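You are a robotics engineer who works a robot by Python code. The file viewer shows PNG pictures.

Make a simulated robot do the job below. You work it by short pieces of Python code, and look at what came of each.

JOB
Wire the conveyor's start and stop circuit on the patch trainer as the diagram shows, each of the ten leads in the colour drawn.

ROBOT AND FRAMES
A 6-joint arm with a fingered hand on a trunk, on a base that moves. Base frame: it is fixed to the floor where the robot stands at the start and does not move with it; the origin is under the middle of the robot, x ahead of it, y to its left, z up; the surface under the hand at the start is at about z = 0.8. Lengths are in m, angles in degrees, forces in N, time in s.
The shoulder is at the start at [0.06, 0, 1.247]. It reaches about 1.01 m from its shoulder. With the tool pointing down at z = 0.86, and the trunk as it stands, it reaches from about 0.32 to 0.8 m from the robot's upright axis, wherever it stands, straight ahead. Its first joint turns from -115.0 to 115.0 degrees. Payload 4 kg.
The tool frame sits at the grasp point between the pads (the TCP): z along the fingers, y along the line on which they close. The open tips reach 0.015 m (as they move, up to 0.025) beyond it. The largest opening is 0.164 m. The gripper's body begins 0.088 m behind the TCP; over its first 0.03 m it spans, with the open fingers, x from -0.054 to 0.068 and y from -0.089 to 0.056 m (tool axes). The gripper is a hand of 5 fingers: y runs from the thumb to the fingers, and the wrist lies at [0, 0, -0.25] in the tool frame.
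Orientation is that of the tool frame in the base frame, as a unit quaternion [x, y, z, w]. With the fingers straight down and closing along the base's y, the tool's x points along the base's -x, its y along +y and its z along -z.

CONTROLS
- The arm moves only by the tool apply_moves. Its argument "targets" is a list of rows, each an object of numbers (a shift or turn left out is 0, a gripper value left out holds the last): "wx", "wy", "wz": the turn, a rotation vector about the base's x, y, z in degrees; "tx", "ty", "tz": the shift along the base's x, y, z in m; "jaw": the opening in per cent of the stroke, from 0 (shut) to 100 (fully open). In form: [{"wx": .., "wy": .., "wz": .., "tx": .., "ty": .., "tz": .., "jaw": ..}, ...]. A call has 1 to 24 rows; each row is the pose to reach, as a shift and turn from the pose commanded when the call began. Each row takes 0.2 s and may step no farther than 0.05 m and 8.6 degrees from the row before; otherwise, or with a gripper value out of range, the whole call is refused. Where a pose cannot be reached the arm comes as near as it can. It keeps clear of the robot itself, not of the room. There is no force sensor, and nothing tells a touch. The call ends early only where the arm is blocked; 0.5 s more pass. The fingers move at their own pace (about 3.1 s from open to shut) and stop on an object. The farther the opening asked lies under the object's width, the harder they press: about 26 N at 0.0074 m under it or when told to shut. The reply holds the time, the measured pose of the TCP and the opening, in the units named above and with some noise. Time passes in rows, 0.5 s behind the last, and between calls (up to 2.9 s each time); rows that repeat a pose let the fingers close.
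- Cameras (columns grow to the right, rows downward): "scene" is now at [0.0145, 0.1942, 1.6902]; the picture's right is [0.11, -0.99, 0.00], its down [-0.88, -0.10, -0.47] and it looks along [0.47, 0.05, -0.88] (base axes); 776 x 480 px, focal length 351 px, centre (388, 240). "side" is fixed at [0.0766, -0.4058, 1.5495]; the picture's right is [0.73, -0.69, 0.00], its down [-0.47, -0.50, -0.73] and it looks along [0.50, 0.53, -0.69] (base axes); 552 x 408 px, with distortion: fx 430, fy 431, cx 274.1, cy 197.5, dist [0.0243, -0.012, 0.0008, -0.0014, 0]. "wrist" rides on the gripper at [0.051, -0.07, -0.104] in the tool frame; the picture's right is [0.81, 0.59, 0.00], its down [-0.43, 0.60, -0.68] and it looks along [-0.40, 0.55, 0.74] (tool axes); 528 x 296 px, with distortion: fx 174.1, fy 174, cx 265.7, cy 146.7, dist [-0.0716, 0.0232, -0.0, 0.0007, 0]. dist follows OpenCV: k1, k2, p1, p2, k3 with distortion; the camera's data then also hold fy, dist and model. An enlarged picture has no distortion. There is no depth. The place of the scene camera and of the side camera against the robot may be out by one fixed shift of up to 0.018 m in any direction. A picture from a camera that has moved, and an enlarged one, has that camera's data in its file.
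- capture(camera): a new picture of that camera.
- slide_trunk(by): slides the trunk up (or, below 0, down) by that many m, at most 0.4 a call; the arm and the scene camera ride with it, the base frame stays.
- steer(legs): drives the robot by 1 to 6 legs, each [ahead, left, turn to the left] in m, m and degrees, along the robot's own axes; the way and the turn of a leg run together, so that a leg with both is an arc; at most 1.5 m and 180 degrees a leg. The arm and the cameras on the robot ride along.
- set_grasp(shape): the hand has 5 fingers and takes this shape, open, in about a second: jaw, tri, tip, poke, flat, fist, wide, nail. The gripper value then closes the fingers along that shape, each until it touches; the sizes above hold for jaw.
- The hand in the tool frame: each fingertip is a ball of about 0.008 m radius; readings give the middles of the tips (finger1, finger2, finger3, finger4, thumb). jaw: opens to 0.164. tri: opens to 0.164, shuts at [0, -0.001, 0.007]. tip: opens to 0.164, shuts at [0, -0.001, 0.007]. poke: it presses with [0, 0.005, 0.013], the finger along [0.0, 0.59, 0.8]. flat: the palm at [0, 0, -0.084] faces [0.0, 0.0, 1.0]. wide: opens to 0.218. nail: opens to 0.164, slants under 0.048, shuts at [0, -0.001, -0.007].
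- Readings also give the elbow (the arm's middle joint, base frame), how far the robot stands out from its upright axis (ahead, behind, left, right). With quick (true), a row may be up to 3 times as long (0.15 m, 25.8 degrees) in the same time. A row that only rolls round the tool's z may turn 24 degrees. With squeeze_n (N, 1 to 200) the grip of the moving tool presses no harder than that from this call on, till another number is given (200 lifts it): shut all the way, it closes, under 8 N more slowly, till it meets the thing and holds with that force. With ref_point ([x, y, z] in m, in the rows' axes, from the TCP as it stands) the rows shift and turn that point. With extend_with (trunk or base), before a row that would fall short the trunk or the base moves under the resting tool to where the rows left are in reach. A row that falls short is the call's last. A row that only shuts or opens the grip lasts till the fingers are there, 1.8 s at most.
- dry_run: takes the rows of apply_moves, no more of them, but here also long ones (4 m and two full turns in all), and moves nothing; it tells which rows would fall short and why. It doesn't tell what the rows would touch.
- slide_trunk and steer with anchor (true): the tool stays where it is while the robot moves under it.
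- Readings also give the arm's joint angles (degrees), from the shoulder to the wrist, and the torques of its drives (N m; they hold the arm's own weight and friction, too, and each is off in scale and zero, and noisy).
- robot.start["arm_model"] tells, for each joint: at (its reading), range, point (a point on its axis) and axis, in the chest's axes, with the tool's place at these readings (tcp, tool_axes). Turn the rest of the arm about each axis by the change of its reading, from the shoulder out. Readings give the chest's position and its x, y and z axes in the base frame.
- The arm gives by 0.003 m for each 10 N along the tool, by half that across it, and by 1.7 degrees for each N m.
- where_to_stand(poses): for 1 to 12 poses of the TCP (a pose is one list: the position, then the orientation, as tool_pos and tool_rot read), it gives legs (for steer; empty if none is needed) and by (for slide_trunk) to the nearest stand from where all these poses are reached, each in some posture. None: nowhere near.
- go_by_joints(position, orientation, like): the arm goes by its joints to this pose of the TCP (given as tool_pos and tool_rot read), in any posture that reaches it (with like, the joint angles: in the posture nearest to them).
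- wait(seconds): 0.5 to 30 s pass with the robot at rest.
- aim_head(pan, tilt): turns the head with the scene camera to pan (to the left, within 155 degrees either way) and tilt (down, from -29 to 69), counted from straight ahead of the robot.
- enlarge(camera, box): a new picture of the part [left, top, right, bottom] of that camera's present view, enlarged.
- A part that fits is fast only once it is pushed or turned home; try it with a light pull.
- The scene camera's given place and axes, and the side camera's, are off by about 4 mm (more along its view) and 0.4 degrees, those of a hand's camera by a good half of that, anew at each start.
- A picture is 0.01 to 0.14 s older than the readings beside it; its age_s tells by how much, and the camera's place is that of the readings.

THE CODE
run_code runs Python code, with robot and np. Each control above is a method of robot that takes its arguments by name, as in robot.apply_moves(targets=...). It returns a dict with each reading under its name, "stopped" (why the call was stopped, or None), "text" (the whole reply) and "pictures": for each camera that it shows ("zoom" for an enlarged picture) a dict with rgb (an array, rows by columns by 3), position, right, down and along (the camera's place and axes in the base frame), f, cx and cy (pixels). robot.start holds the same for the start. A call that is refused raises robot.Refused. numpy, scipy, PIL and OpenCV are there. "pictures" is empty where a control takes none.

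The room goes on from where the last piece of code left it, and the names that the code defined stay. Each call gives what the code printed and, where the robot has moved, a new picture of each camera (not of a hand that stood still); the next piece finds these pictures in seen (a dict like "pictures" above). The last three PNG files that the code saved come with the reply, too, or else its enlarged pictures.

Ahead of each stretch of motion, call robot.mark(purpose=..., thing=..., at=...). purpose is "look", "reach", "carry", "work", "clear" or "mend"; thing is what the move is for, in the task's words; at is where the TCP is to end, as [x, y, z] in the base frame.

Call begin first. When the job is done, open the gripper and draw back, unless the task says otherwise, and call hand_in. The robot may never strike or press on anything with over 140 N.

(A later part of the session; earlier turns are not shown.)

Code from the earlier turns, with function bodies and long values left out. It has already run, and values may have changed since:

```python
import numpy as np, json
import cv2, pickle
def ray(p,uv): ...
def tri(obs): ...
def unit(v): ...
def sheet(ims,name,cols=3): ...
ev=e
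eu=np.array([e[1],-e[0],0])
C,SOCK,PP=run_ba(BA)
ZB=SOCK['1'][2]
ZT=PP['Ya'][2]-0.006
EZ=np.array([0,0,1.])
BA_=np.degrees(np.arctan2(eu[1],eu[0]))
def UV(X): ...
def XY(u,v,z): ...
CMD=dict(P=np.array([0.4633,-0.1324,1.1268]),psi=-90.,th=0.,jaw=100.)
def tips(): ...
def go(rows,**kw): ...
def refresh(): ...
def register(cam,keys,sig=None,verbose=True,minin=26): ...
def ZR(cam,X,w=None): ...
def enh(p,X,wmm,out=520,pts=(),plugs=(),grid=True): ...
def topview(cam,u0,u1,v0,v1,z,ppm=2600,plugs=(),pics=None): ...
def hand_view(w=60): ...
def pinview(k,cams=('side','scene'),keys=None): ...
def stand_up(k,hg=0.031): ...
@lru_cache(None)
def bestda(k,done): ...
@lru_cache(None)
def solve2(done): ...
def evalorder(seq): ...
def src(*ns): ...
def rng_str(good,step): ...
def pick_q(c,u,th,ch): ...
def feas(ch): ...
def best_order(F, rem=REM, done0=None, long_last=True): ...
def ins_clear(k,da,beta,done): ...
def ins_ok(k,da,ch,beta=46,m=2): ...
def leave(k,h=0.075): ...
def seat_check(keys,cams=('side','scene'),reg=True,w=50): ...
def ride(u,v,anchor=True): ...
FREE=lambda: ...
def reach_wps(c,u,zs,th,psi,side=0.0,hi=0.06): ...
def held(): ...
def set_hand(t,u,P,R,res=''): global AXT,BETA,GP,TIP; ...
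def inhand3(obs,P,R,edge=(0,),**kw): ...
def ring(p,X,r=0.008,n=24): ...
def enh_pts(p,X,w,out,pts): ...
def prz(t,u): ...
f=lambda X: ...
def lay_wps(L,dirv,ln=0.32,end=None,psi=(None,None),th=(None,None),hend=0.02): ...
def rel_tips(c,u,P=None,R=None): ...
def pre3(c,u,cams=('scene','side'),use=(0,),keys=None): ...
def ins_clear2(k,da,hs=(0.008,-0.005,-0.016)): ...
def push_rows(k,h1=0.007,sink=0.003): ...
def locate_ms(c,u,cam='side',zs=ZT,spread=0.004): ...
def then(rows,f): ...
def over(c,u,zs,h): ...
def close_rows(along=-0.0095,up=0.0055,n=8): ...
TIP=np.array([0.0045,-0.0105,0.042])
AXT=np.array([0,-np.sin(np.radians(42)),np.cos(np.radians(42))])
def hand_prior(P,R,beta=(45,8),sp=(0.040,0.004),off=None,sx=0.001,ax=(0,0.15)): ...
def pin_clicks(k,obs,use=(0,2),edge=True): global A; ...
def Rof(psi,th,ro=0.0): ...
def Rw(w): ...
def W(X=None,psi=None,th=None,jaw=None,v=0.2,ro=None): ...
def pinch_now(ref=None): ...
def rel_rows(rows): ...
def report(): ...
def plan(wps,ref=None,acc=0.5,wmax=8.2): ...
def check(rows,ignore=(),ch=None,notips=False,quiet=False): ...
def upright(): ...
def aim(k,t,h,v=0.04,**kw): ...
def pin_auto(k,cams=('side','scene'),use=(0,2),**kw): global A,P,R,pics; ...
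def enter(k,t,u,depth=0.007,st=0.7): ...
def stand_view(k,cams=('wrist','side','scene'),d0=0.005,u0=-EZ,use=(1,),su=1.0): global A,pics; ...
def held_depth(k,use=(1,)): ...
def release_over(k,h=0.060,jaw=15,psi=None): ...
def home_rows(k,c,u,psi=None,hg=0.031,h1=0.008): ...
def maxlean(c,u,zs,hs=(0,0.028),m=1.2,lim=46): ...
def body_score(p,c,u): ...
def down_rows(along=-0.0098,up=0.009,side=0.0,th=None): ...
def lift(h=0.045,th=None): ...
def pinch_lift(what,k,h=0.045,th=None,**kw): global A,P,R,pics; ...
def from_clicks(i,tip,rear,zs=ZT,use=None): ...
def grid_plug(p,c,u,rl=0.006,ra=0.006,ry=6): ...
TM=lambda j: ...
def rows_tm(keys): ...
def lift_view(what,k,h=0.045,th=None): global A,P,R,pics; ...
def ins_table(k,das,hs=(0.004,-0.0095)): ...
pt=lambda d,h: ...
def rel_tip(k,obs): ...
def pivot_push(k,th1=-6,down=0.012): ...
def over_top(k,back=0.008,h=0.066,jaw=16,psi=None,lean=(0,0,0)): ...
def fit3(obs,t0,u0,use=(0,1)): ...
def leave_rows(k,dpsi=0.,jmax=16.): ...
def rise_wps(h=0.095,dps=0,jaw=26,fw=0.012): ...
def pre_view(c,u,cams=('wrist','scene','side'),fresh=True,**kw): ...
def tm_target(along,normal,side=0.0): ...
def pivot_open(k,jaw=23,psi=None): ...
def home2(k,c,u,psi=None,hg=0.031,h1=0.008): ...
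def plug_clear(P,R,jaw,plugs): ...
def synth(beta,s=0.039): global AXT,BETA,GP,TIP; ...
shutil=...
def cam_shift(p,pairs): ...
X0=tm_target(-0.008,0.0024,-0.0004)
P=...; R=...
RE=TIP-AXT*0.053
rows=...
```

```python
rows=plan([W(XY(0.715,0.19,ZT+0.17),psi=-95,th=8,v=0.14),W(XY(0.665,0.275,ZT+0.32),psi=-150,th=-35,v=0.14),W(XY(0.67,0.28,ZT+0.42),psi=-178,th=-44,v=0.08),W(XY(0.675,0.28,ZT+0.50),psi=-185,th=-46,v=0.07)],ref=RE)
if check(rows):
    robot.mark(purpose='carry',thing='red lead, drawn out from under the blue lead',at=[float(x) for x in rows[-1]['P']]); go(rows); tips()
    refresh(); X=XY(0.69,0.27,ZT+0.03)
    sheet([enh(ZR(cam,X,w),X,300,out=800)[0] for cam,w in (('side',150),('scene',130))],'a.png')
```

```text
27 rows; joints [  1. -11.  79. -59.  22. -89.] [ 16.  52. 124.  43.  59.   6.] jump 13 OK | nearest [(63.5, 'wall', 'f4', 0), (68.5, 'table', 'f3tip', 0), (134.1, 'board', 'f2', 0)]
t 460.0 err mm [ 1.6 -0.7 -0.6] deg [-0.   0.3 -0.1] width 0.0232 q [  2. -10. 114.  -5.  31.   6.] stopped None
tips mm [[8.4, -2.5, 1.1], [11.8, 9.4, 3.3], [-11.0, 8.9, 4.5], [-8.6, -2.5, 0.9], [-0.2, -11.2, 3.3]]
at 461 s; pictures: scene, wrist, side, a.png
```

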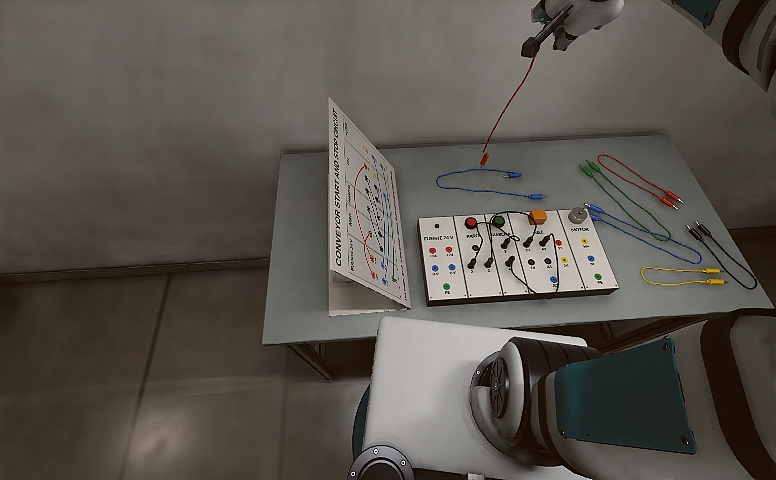

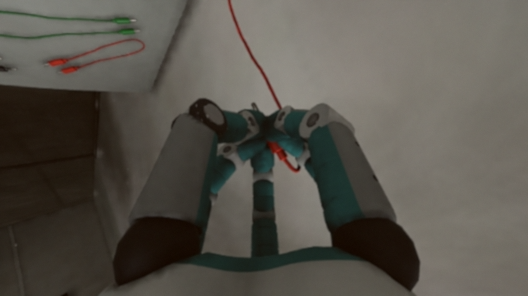

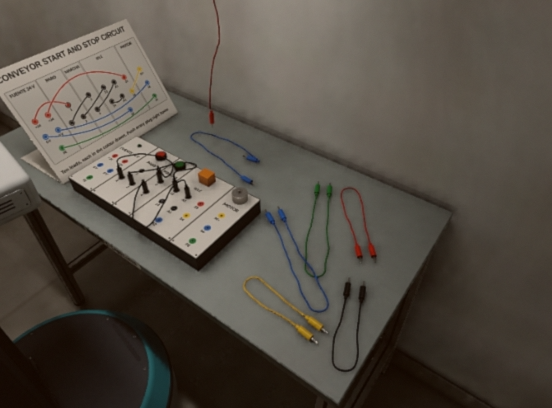

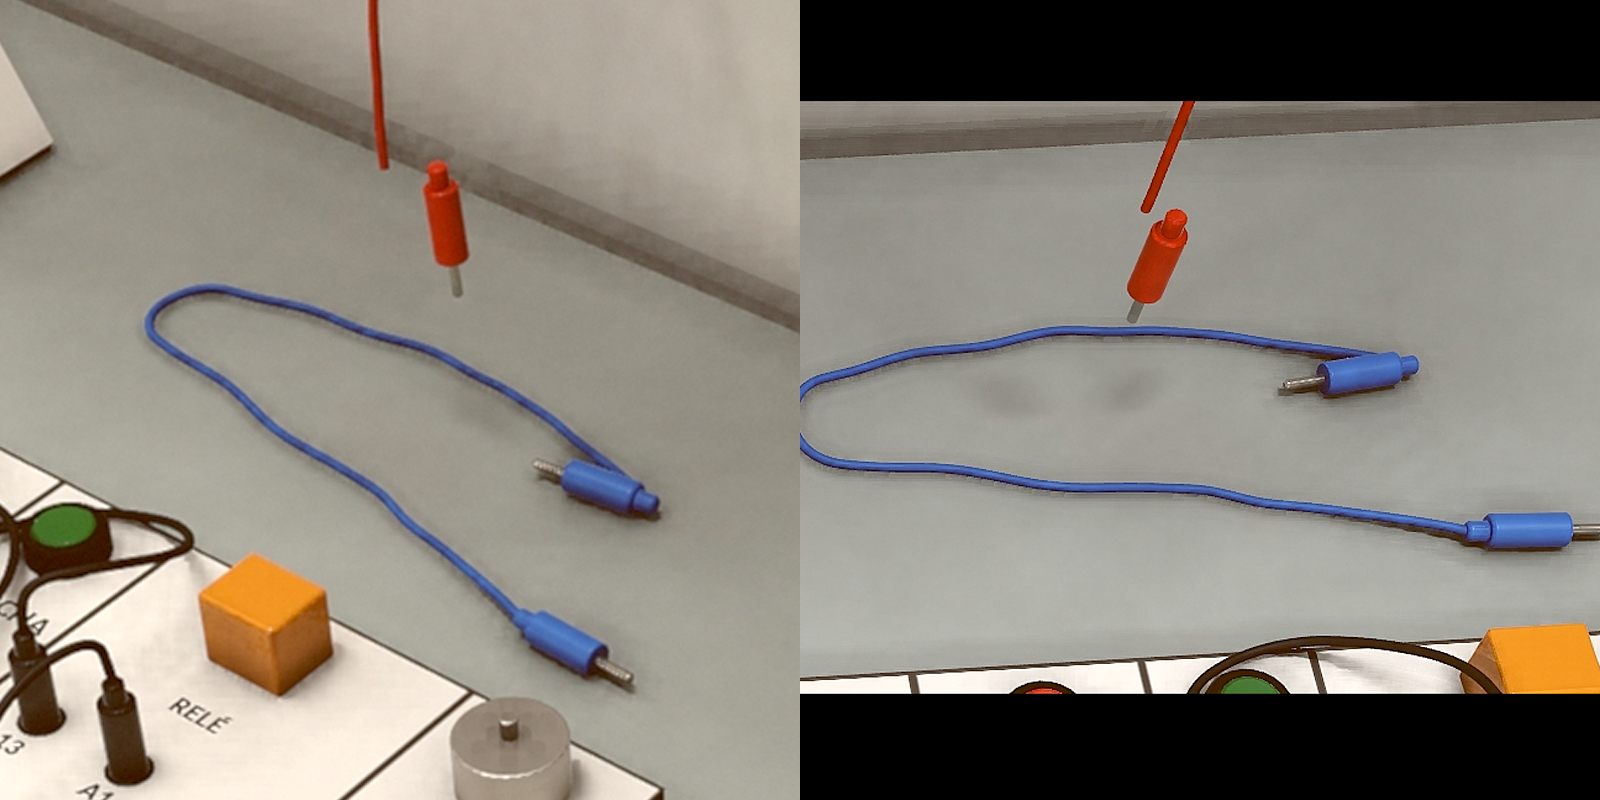

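```python
for i in range(2):
    refresh(); X=XY(0.70,0.285,ZT+0.06); pics=[ZR(cam,X,w) for cam,w in (('side',110),('scene',100))]
    pts=[]
    for p in pics:
        im=np.asarray(p['rgb']).astype(float); m=((im[...,0]>1.8*im[...,1])&(im[...,0]>60)).astype(np.uint8); m=cv2.morphologyEx(m,cv2.MORPH_OPEN,np.ones((15,15)))
        n,lab,st,ce=cv2.connectedComponentsWithStats(m); j=1+np.argmax(st[1:,4]); pts.append(ce[j])
    a=[ray(p,q) for p,q in zip(pics,pts)]
    Am=[np.eye(3)-np.outer(unit(d),unit(d)) for d in a]; Xc=np.linalg.solve(sum(Am),sum(M@p['position'] for M,p in zip(Am,pics))); print(np.round(UV(Xc)-[0,0,ZT],4))
print(UV(pinch_now(RE))-[0,0,ZT])
topview('scene',0.33,0.86,0.05,0.52,ZT+0.003,2200).save('a.png')
```

```text
Traceback (most recent call last):
  File "code213", line 9, in <module>
    Am=[np.eye(3)-np.outer(unit(d),unit(d)) for d in a]; Xc=np.linalg.solve(sum(Am),sum(M@p['position'] for M,p in zip(Am,pics))); print(np.round(UV(Xc)-[0,0,ZT],4))
        ~~~~~~~~~^~~~~~~~~~~~~~~~~~~~~~~~~~
ValueError: operands could not be broadcast together with shapes (3,3) (6,6)
at 464 s; pictures: 2004_zoom.png, 2005_zoom.png
```

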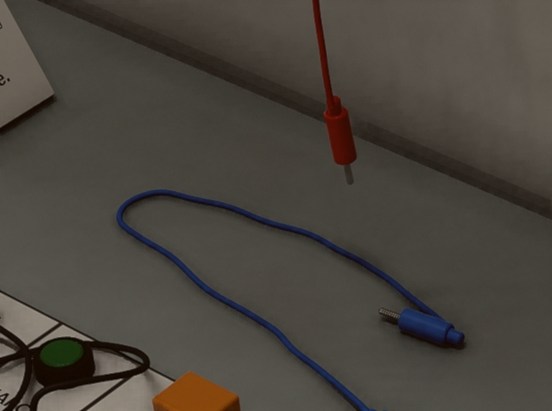

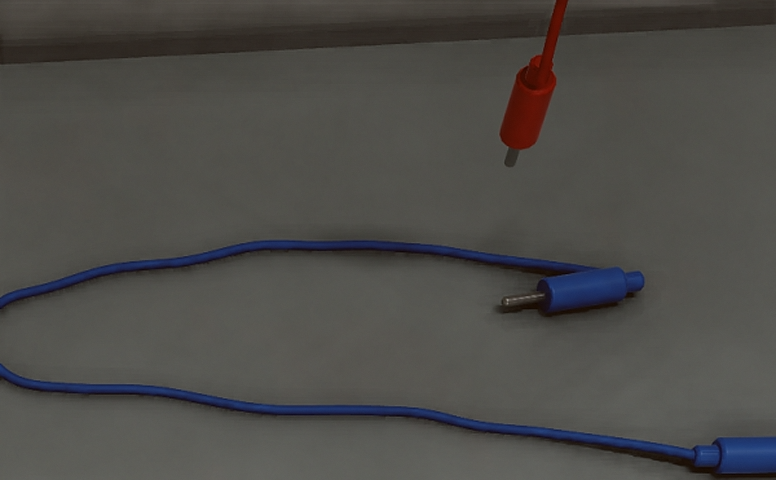

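```python
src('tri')
Xc=tri(pics,pts) if False else None
def tri2(pics,pts):
    a=[ray(p,q)[1] for p,q in zip(pics,pts)]
    Am=[np.eye(3)-np.outer(unit(d),unit(d)) for d in a]; return np.linalg.solve(sum(Am),sum(M@p['position'] for M,p in zip(Am,pics)))
Xc=tri2(pics,pts); print(np.round(UV(Xc)-[0,0,ZT],4), UV(pinch_now(RE))-[0,0,ZT], np.linalg.norm(Xc-pinch_now(RE)))
topview('scene',0.33,0.86,0.05,0.52,ZT+0.003,2200).save('a.png')
```

```text
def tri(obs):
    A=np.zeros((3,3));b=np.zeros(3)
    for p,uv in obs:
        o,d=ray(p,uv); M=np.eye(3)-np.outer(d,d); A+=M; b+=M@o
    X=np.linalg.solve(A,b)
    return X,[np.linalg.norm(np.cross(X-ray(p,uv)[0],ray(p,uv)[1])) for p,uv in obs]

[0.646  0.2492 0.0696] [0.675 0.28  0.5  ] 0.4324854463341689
at 467 s; pictures: a.png
```

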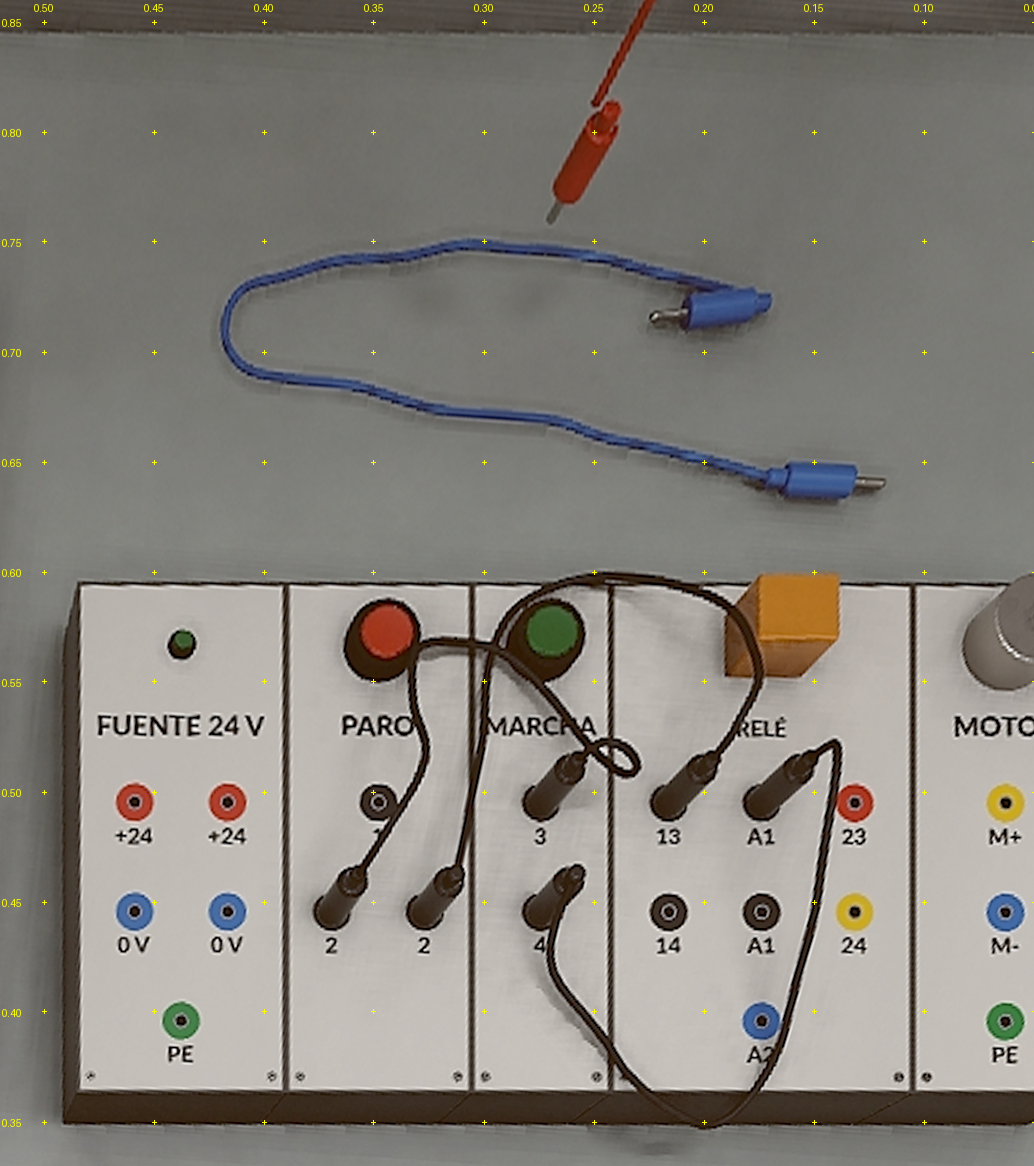

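```python
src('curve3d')
refresh(); 
for cam in ('side','scene'): register(cam,FREE(),verbose=False)
X=SOCK['1']+EZ*0.03+eu*0.01; pics=[ZR('side',X,100),ZR('scene',X,80)]
A=[enh(p,X,180,out=850,pts=[SOCK['1']+EZ*h for h in (0,0.02,0.04,0.06,0.08)]) for p in pics]; sheet([a[0] for a in A],'a.png')
```

```text
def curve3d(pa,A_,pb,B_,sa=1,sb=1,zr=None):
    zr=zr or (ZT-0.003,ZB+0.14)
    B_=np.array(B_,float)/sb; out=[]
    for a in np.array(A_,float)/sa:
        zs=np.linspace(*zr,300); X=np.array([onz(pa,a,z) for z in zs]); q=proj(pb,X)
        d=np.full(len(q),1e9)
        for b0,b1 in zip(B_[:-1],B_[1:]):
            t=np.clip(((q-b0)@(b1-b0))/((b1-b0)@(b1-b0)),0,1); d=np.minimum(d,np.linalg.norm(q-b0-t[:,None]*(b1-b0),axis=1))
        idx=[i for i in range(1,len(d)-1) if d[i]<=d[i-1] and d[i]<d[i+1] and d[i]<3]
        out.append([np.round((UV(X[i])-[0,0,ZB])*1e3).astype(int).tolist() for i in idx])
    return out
at 474 s; pictures: a.png
```

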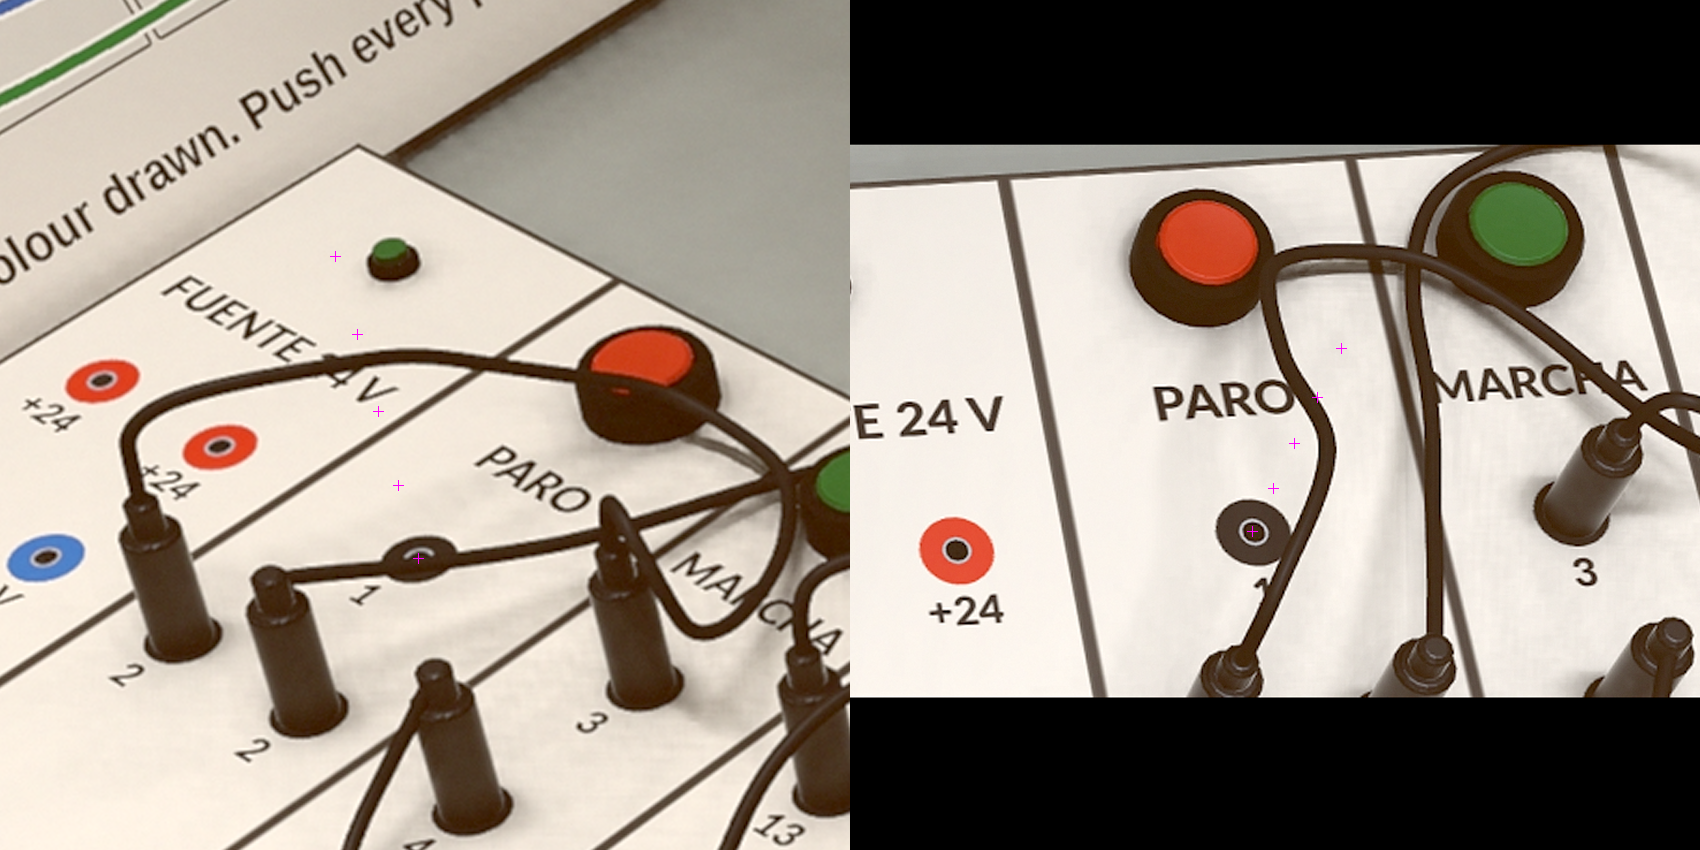

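```python
k='1'; S_=SOCK[k]; ps=BA_+180-112-360; o=upright()
wl=[W(XY(0.703,0.262,ZT+0.470),v=0.06),W(XY(0.706,0.268,ZT+0.452),v=0.03),W(XY(0.708,0.305,ZT+0.442),psi=-190,v=0.04),W(XY(0.705,0.375,ZT+0.398),psi=-205,v=0.08),W(XY(0.65,0.425,ZT+0.325),psi=-235,th=-42,v=0.13),W(XY(0.54,0.435,ZT+0.215),psi=-270,th=-42,v=0.15),W(XY(0.485,0.430,ZB+0.125),psi=ps,v=0.12,**o)]
rows=plan(wl,ref=RE)
if check(rows):
    robot.mark(purpose='carry',thing='red plug to socket 1',at=[float(x) for x in S_+EZ*0.03]); go(rows); tips()
    refresh(); topview('side',0.45,0.86,0.12,0.52,ZT+0.004,2600).save('a.png')
```

```text
31 rows; joints [-35.  -9. 109. -55.  23.   3.] [  3.  31. 117.  -2.  73. 159.] jump 10 OK | nearest [(31.3, 'card', 'wrist', 30), (85.3, 'board', 'f5', 30), (88.2, 'lamp', 'f5', 30)]
t 481.7 err mm [ 1.  -1.4 -0.9] deg [-0.2  0.1 -0.2] width 0.0232 q [-36.  30. 116. -32.  72. 159.] stopped None
tips mm [[8.4, -2.5, 1.1], [11.8, 9.4, 3.3], [-11.0, 8.9, 4.5], [-8.6, -2.5, 0.9], [-0.2, -11.2, 3.3]]
at 482 s; pictures: scene, wrist, side, a.png
```

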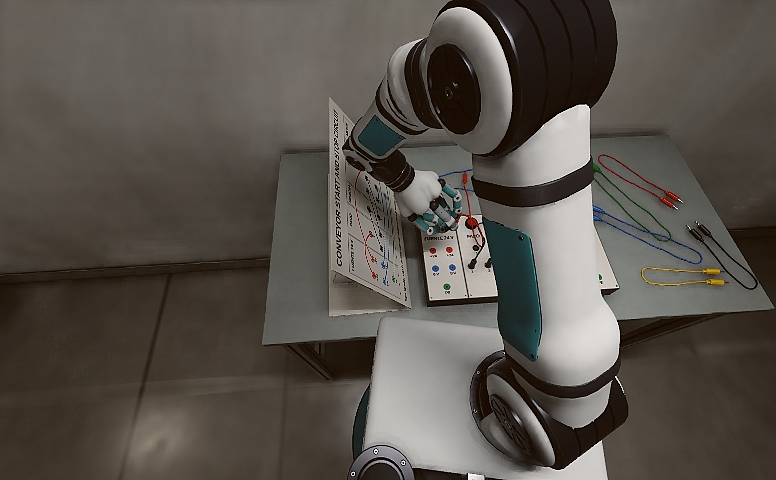

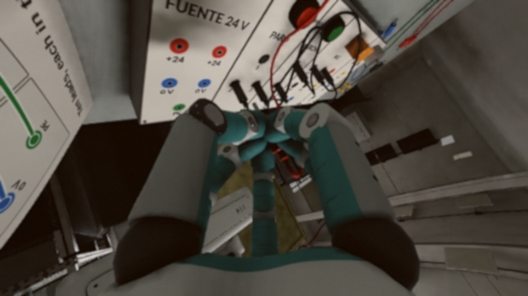

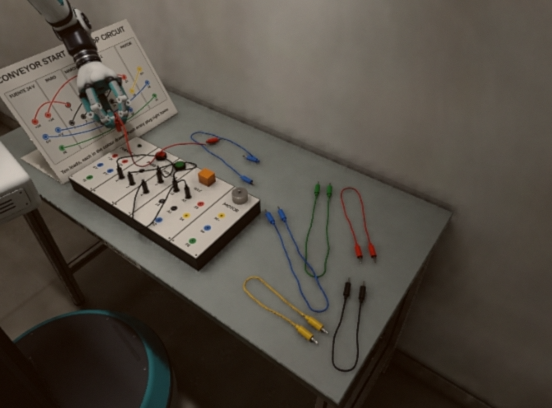

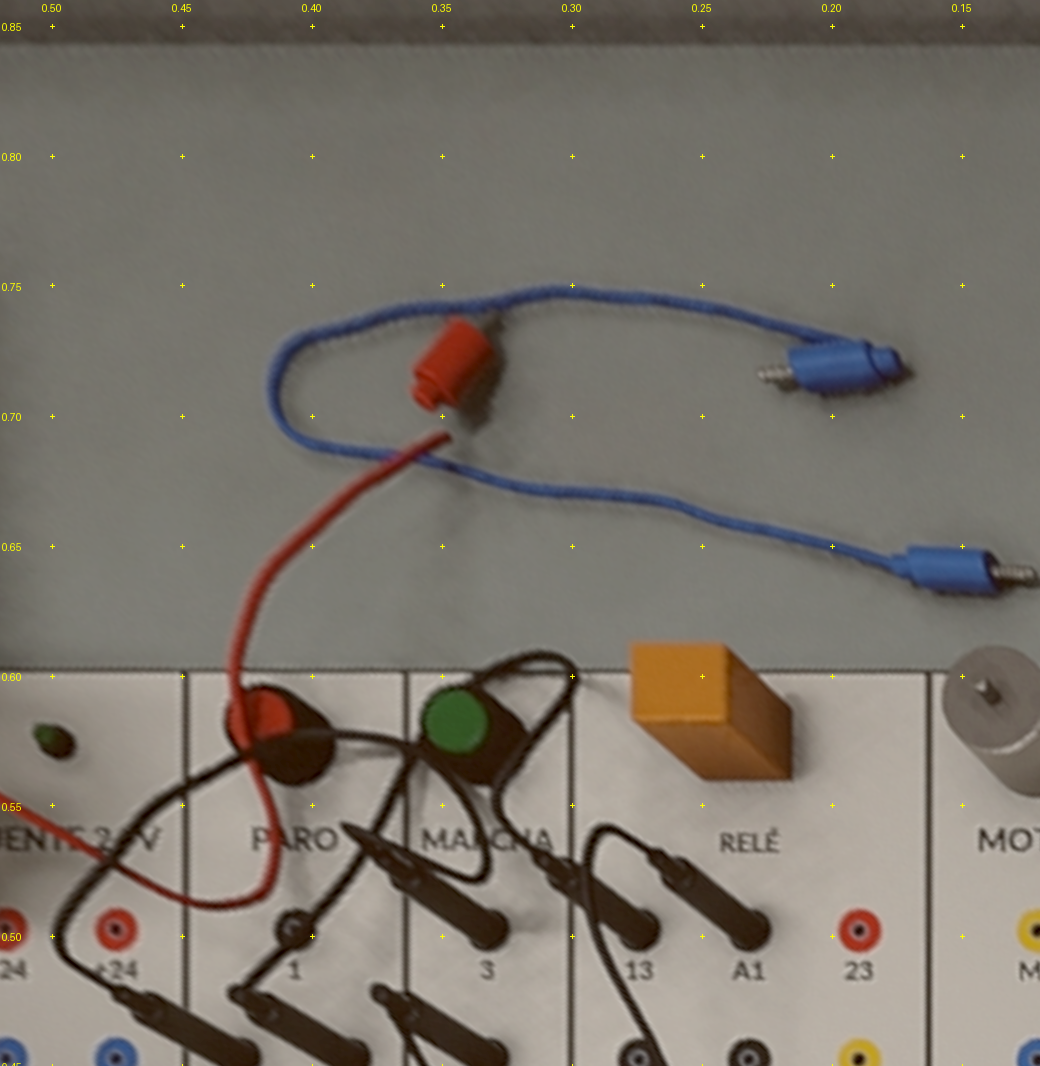

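```python
A,pics,P,R,t,u=pinview(k,keys=FREE()); shutil.copy('a.png','c.png'); A0,pics0=A,pics
X=S_+EZ*0.04+ev*0.03; pz=[ZR('side',X,110),ZR('wrist',X,220)]
Az=[enh(pz[0],X,200,out=700,pts=[S_+EZ*h for h in (0,0.02,0.04,0.06)]),enh(pz[1],X,200,out=700,pts=[S_+EZ*h for h in (0,0.02,0.04,0.06)])]
Xr=XY(0.71,0.34,ZT+0.006); sheet([a[0] for a in Az]+[enh(ZR('side',Xr),Xr,150,out=560)[0]],'b.png')
```

```text
wrist 24L(-3.0,-0.1|8.1,48) 24R(-2.8,-0.7|8.1,48) 1(-2.5,-1.6|8.1,48) 0L(-3.7,-0.3|8.1,48) 0R(-3.5,-0.8|8.1,48) 14(-2.5,-3.4|8.0,32) PEL(-4.0,-0.6|8.0,47)
 -> [ 0.99 -3.11  0.36  0.13  0.04  0.04] rms 0.38
true-cmd [ 1.5 -0.3  0.1] tip-socket [-0.53 69.16 72.2 ] axis [-0.0042 -0.0043 -1.    ]
at 491 s; pictures: a.png, c.png
```

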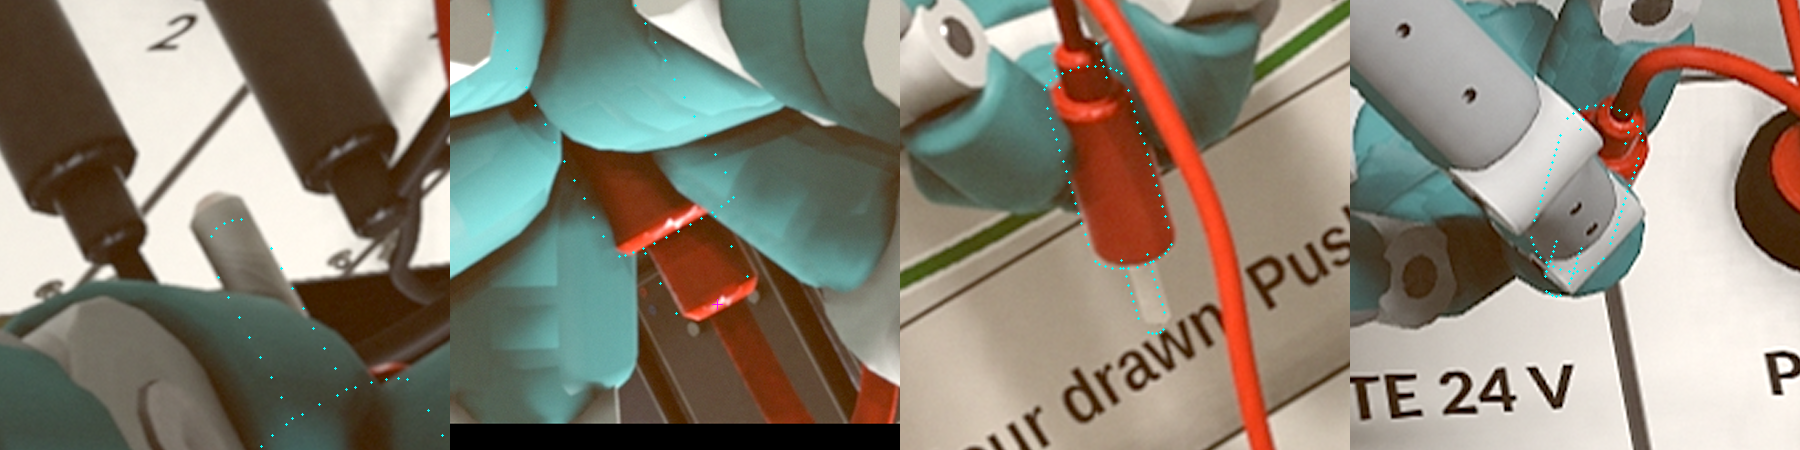

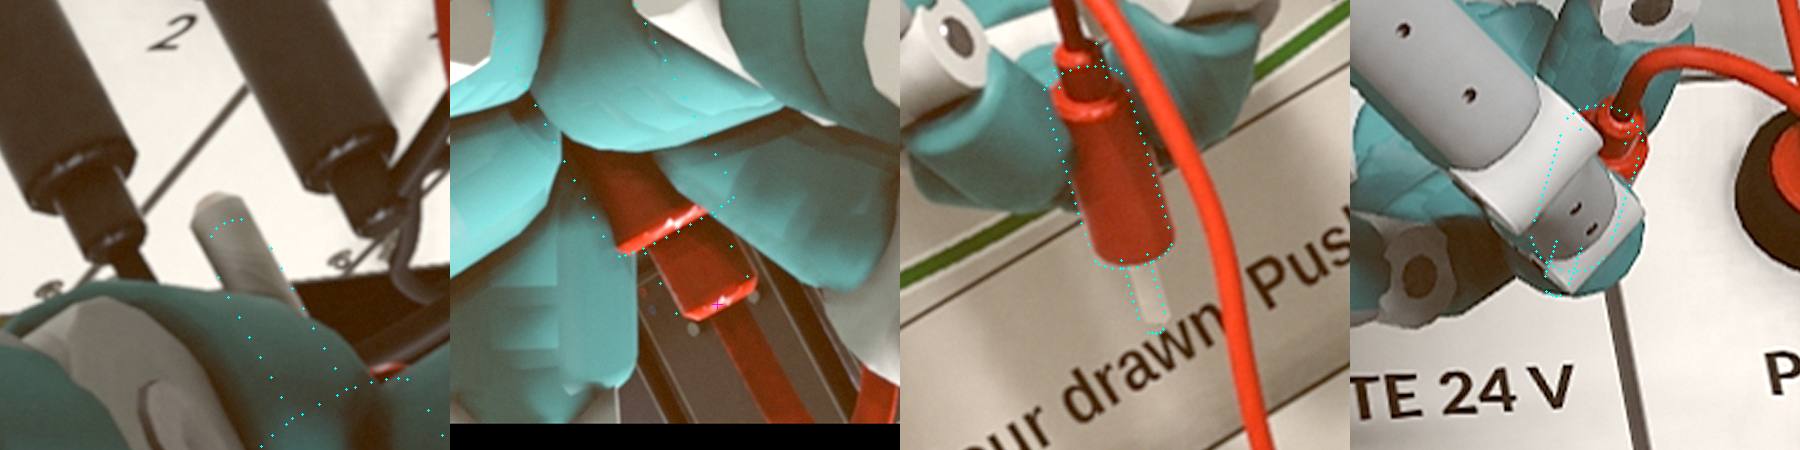

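View /workdir/runs/start0/b.png

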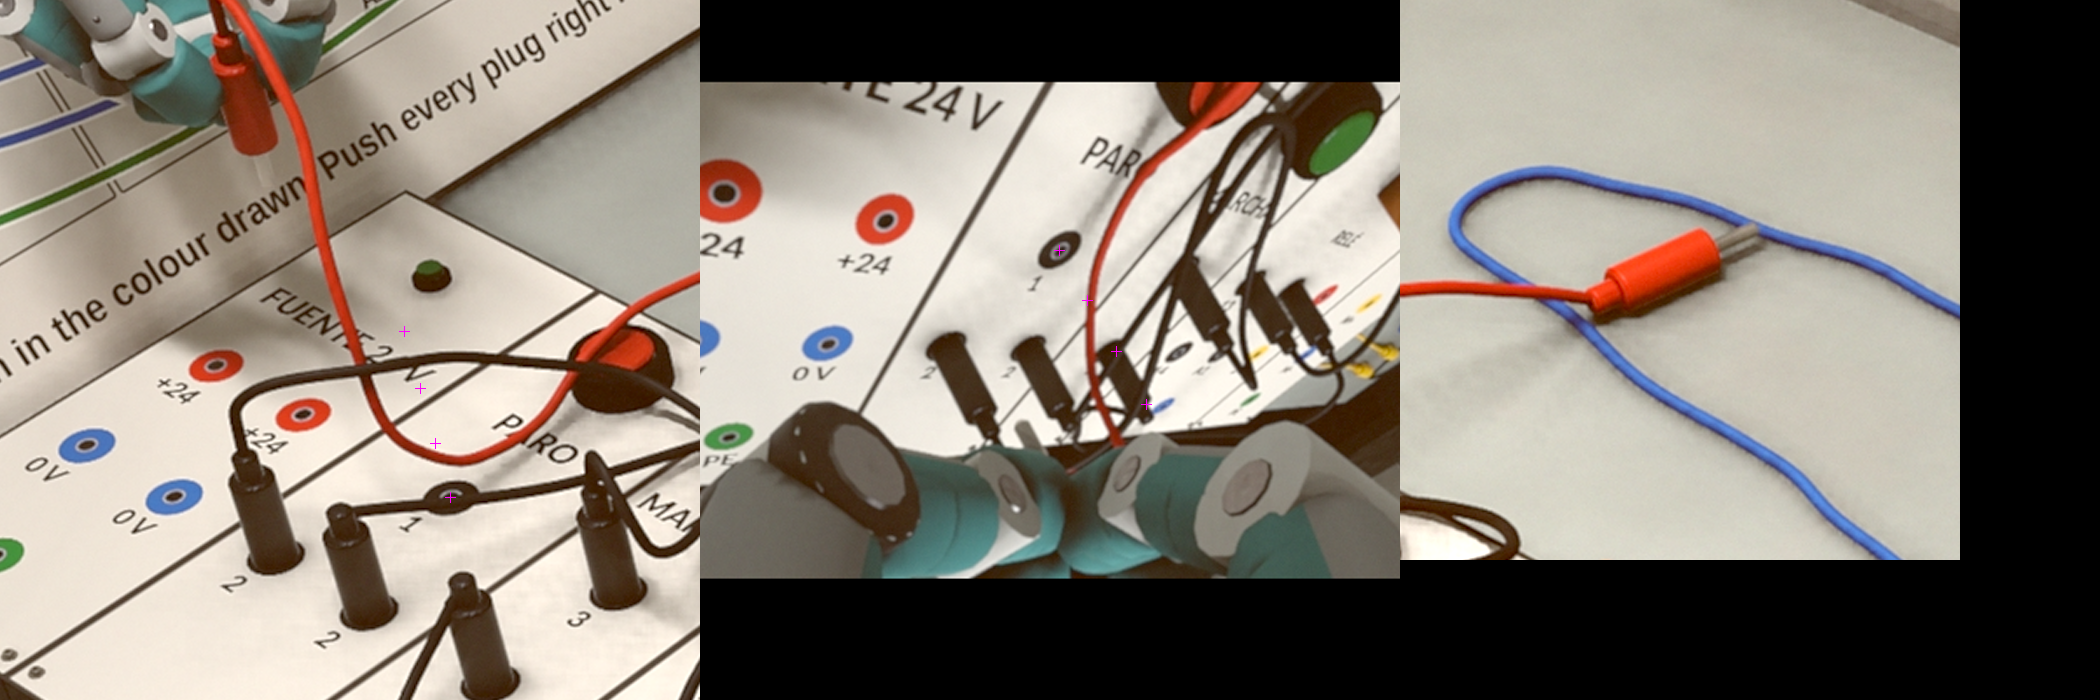

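```python
A,pics=A0,pics0
t,u=pin_clicks(k,[(0,(214,205),0.0),(1,(270,300),0.053),(2,(255,324),0.0),(2,(172,52),0.053)]); o=upright(); us,vs,_=UV(S_)
rows=plan([W(XY(0.53,0.405,ZB+0.115),th=-36,v=0.12),W(XY(0.585,0.385,ZB+0.105),th=-33,v=0.12),W(XY(0.588,0.39,ZB+0.058),th=-36,v=0.1),W(XY(0.525,0.408,ZB+0.03),v=0.1,**o),W(XY(us+0.008,vs+0.036,ZB+0.0135),v=0.07),W(XY(us,vs-0.013,ZB+0.012),v=0.05),W(S_+EZ*0.012,v=0.04)],ref=TIP)
check(rows)
```

```text
tip [ -1.2 -17.2  31.6] axis [-0.027 -0.761  0.648] beta 49.6 pinch from tip 38.0 off axis 4.0 thumb behind tip 22.9 [-0.11  0.23 -0.21 -0.01  0.2  -0.06  0.19 -0.    0.12 -0.06 -0.04 -0.1   0.09]
tip-socket [ 0.7  71.53 71.9 ] [ 0.033  0.071 -0.997]
tip [ -0.5 -18.2  30.5] axis [-0.018 -0.789  0.614] beta 52.1 pinch from tip 38.0 off axis 4.2 thumb behind tip 22.3 ([24, 59], 0.104)
tip-socket [ 1.69 72.84 71.92] axis [ 0.05   0.111 -0.992]
22 rows; joints [-34.  23. 103. -42.  65. 144.] [-23.  44. 117. -31.  75. 163.] jump 4 OK | nearest [(0.4, 'card', 'wrist', 13), (16.2, 'board', 'f5', 19), (24.0, 'lamp', 'f5', 13)]
at 491 s; pictures: a.png
```

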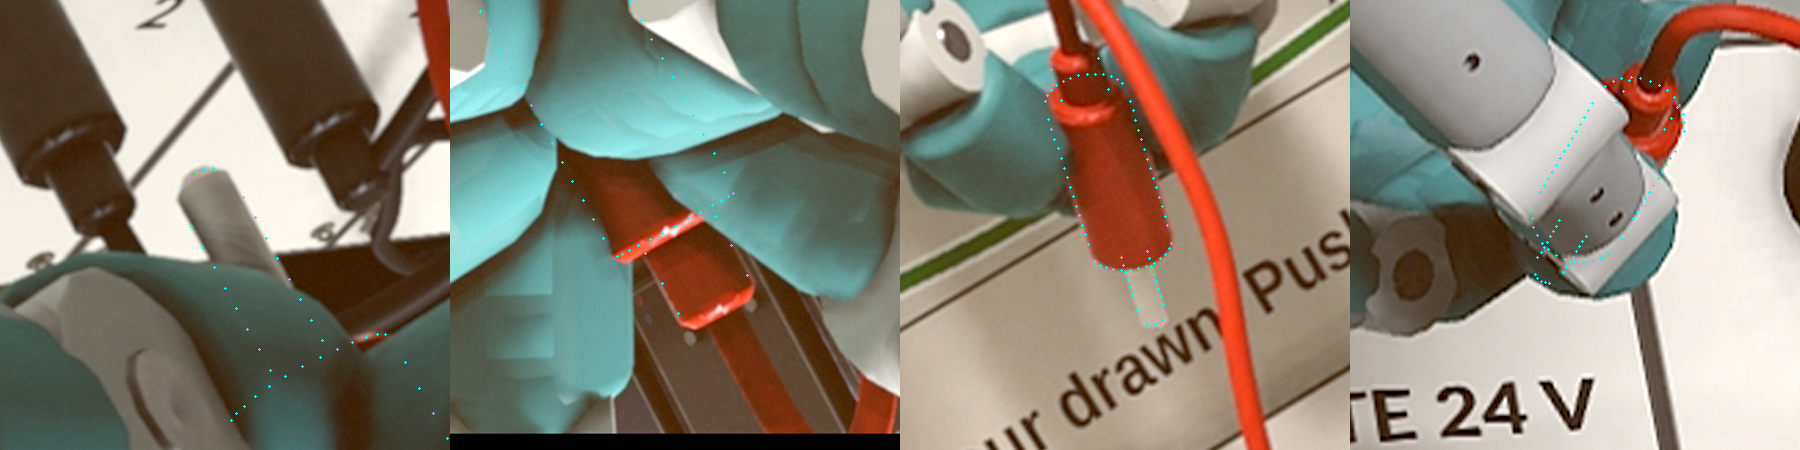

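```python
rows=plan([W(XY(0.53,0.405,ZB+0.115),th=-36,v=0.12),W(XY(0.585,0.385,ZB+0.105),th=-33,v=0.12),W(XY(0.588,0.39,ZB+0.058),th=-36,v=0.1),W(XY(0.525,0.405,ZB+0.03),th=-42,ro=o['ro'],v=0.1),W(XY(us+0.008,vs+0.036,ZB+0.0135),th=-44,v=0.07),W(XY(us,vs-0.012,ZB+0.012),th=-47,v=0.05),W(S_+EZ*0.011,v=0.04)],ref=TIP)
if check(rows):
    go(rows); tips(); A,pics,P,R,t,u=pinview(k,keys=FREE())
    X=S_+EZ*0.03; sheet([enh(ZR('side',X,90),X,150,out=750,pts=[S_])[0],enh(ZR('wrist',X,200),X,130,out=750,pts=[S_])[0]],'b.png')
```

```text
22 rows; joints [-34.  23. 105. -41.  63. 143.] [-22.  38. 120. -31.  70. 161.] jump 4 OK | nearest [(21.6, 'board', 'f5', 21), (24.4, 'plug 2L', 'f4', 20), (30.1, 'plug 2R', 'f3tip', 19)]
t 498.0 err mm [ 2.5 -0.3  0.2] deg [ 0.2  0.1 -0.1] width 0.0232 q [-28.  37. 120. -40.  63. 161.] stopped None
tips mm [[8.4, -2.5, 1.1], [11.8, 9.4, 3.3], [-11.0, 8.9, 4.5], [-8.6, -2.5, 0.9], [-0.2, -11.2, 3.3]]
wrist 24L(-5.1,1.5|8.4,48) 24R(-4.5,0.1|8.3,48) 1(-3.7,-2.3|8.4,48) 0L(-6.8,1.1|8.3,48) 0R(-6.2,-0.4|8.3,48)
 -> [ 1.02 -3.3   1.49  0.15  0.12 -0.07] rms 0.44
true-cmd [ 1.5 -0.1  0.4] tip-socket [ 1.38 -0.12 11.42] axis [ 0.0149  0.0861 -0.9962]
at 505 s; pictures: scene, wrist, side, a.png, b.png
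```

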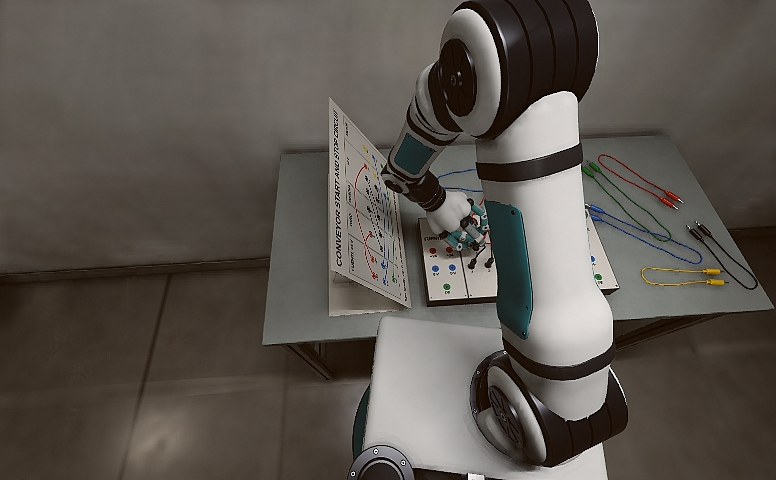

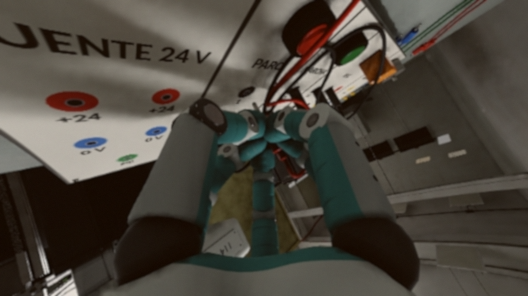

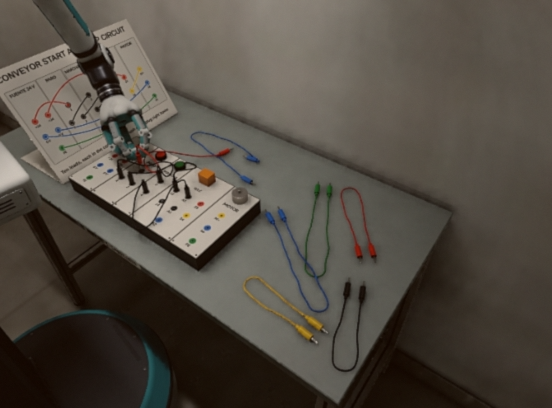

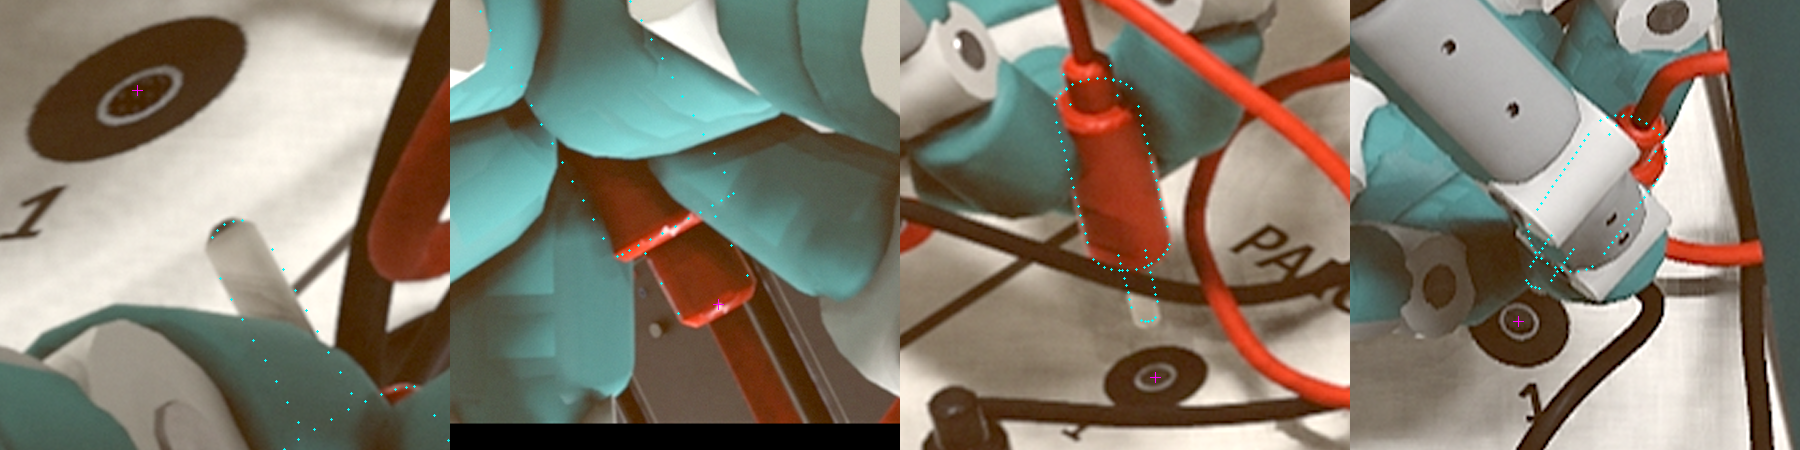

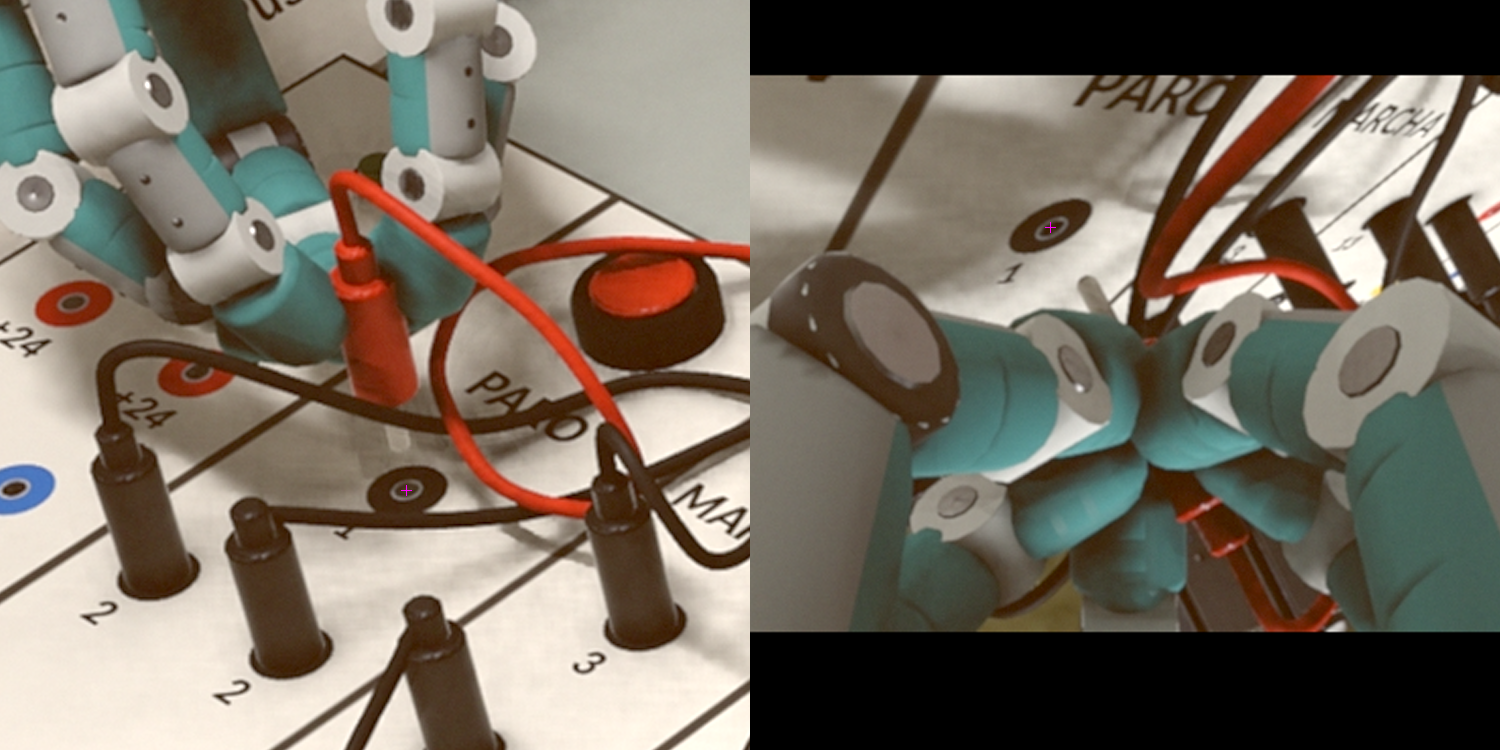

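```python
t,u=pin_clicks(k,[(0,(224,230),0.0),(1,(270,302),0.053),(2,(246,323),0.0),(2,(184,64),0.053)])
rows=aim(k,t,0.004,th=-48.5,ro=upright()['ro'])
if check(rows):
    go(rows); t,u=pin_auto(k)
```

```text
tip [ -1.1 -17.7  31.2] axis [-0.032 -0.775  0.631] beta 50.9 pinch from tip 38.1 off axis 4.2 thumb behind tip 22.7 [-0.05  0.02 -0.16  0.16  0.06  0.    0.22  0.01  0.07 -0.05 -0.04 -0.09 -0.02]
tip-socket [ 0.63 -0.8  11.31] [-0.003  0.068 -0.998]
tip [ -0.9 -18.1  31.2] axis [-0.035 -0.768  0.64 ] beta 50.2 pinch from tip 38.5 off axis 3.5 thumb behind tip 23.2 ([21, 56], 0.088)
tip-socket [ 0.87 -0.59 11.03] axis [-0.008  0.057 -0.998]
1 rows; joints [-29.  39. 119. -41.  64. 164.] [-29.  39. 119. -41.  64. 164.] jump 3 OK | nearest [(12.7, 'board', 'f5', 0), (24.2, 'plug 2L', 'f4', 0), (27.1, 'PARO', 'f1', 0)]
t 507.3 err mm [ 2.  -0.6 -1.2] deg [ 0.   0.1 -0.1] width 0.0232 q [-29.  39. 119. -40.  64. 164.] stopped None
wrist 24L(-4.2,1.6|8.2,48) 24R(-4.2,0.6|8.2,48) 1(-3.6,-0.6|8.2,45) 0R(-4.7,0.9|8.1,31) PEL(-5.2,1.1|8.0,44)
 -> [ 1.68 -2.76  0.47  0.15 -0.12  0.09] rms 0.4
true-cmd [ 1.7 -0.  -0.3] tip-socket [0.17 0.   3.32] axis [ 0.0016  0.0268 -0.9996]
tip [ -0.8 -17.9  31.1] axis [-0.036 -0.774  0.633] beta 50.7 pinch from tip 38.2 off axis 3.9 thumb behind tip 22.8 ([21, 58], 0.093)
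tip-socket [ 0.25 -0.03  3.56] axis [ 0.003  0.036 -0.999]
at 513 s; pictures: scene, wrist, side, a.png
```

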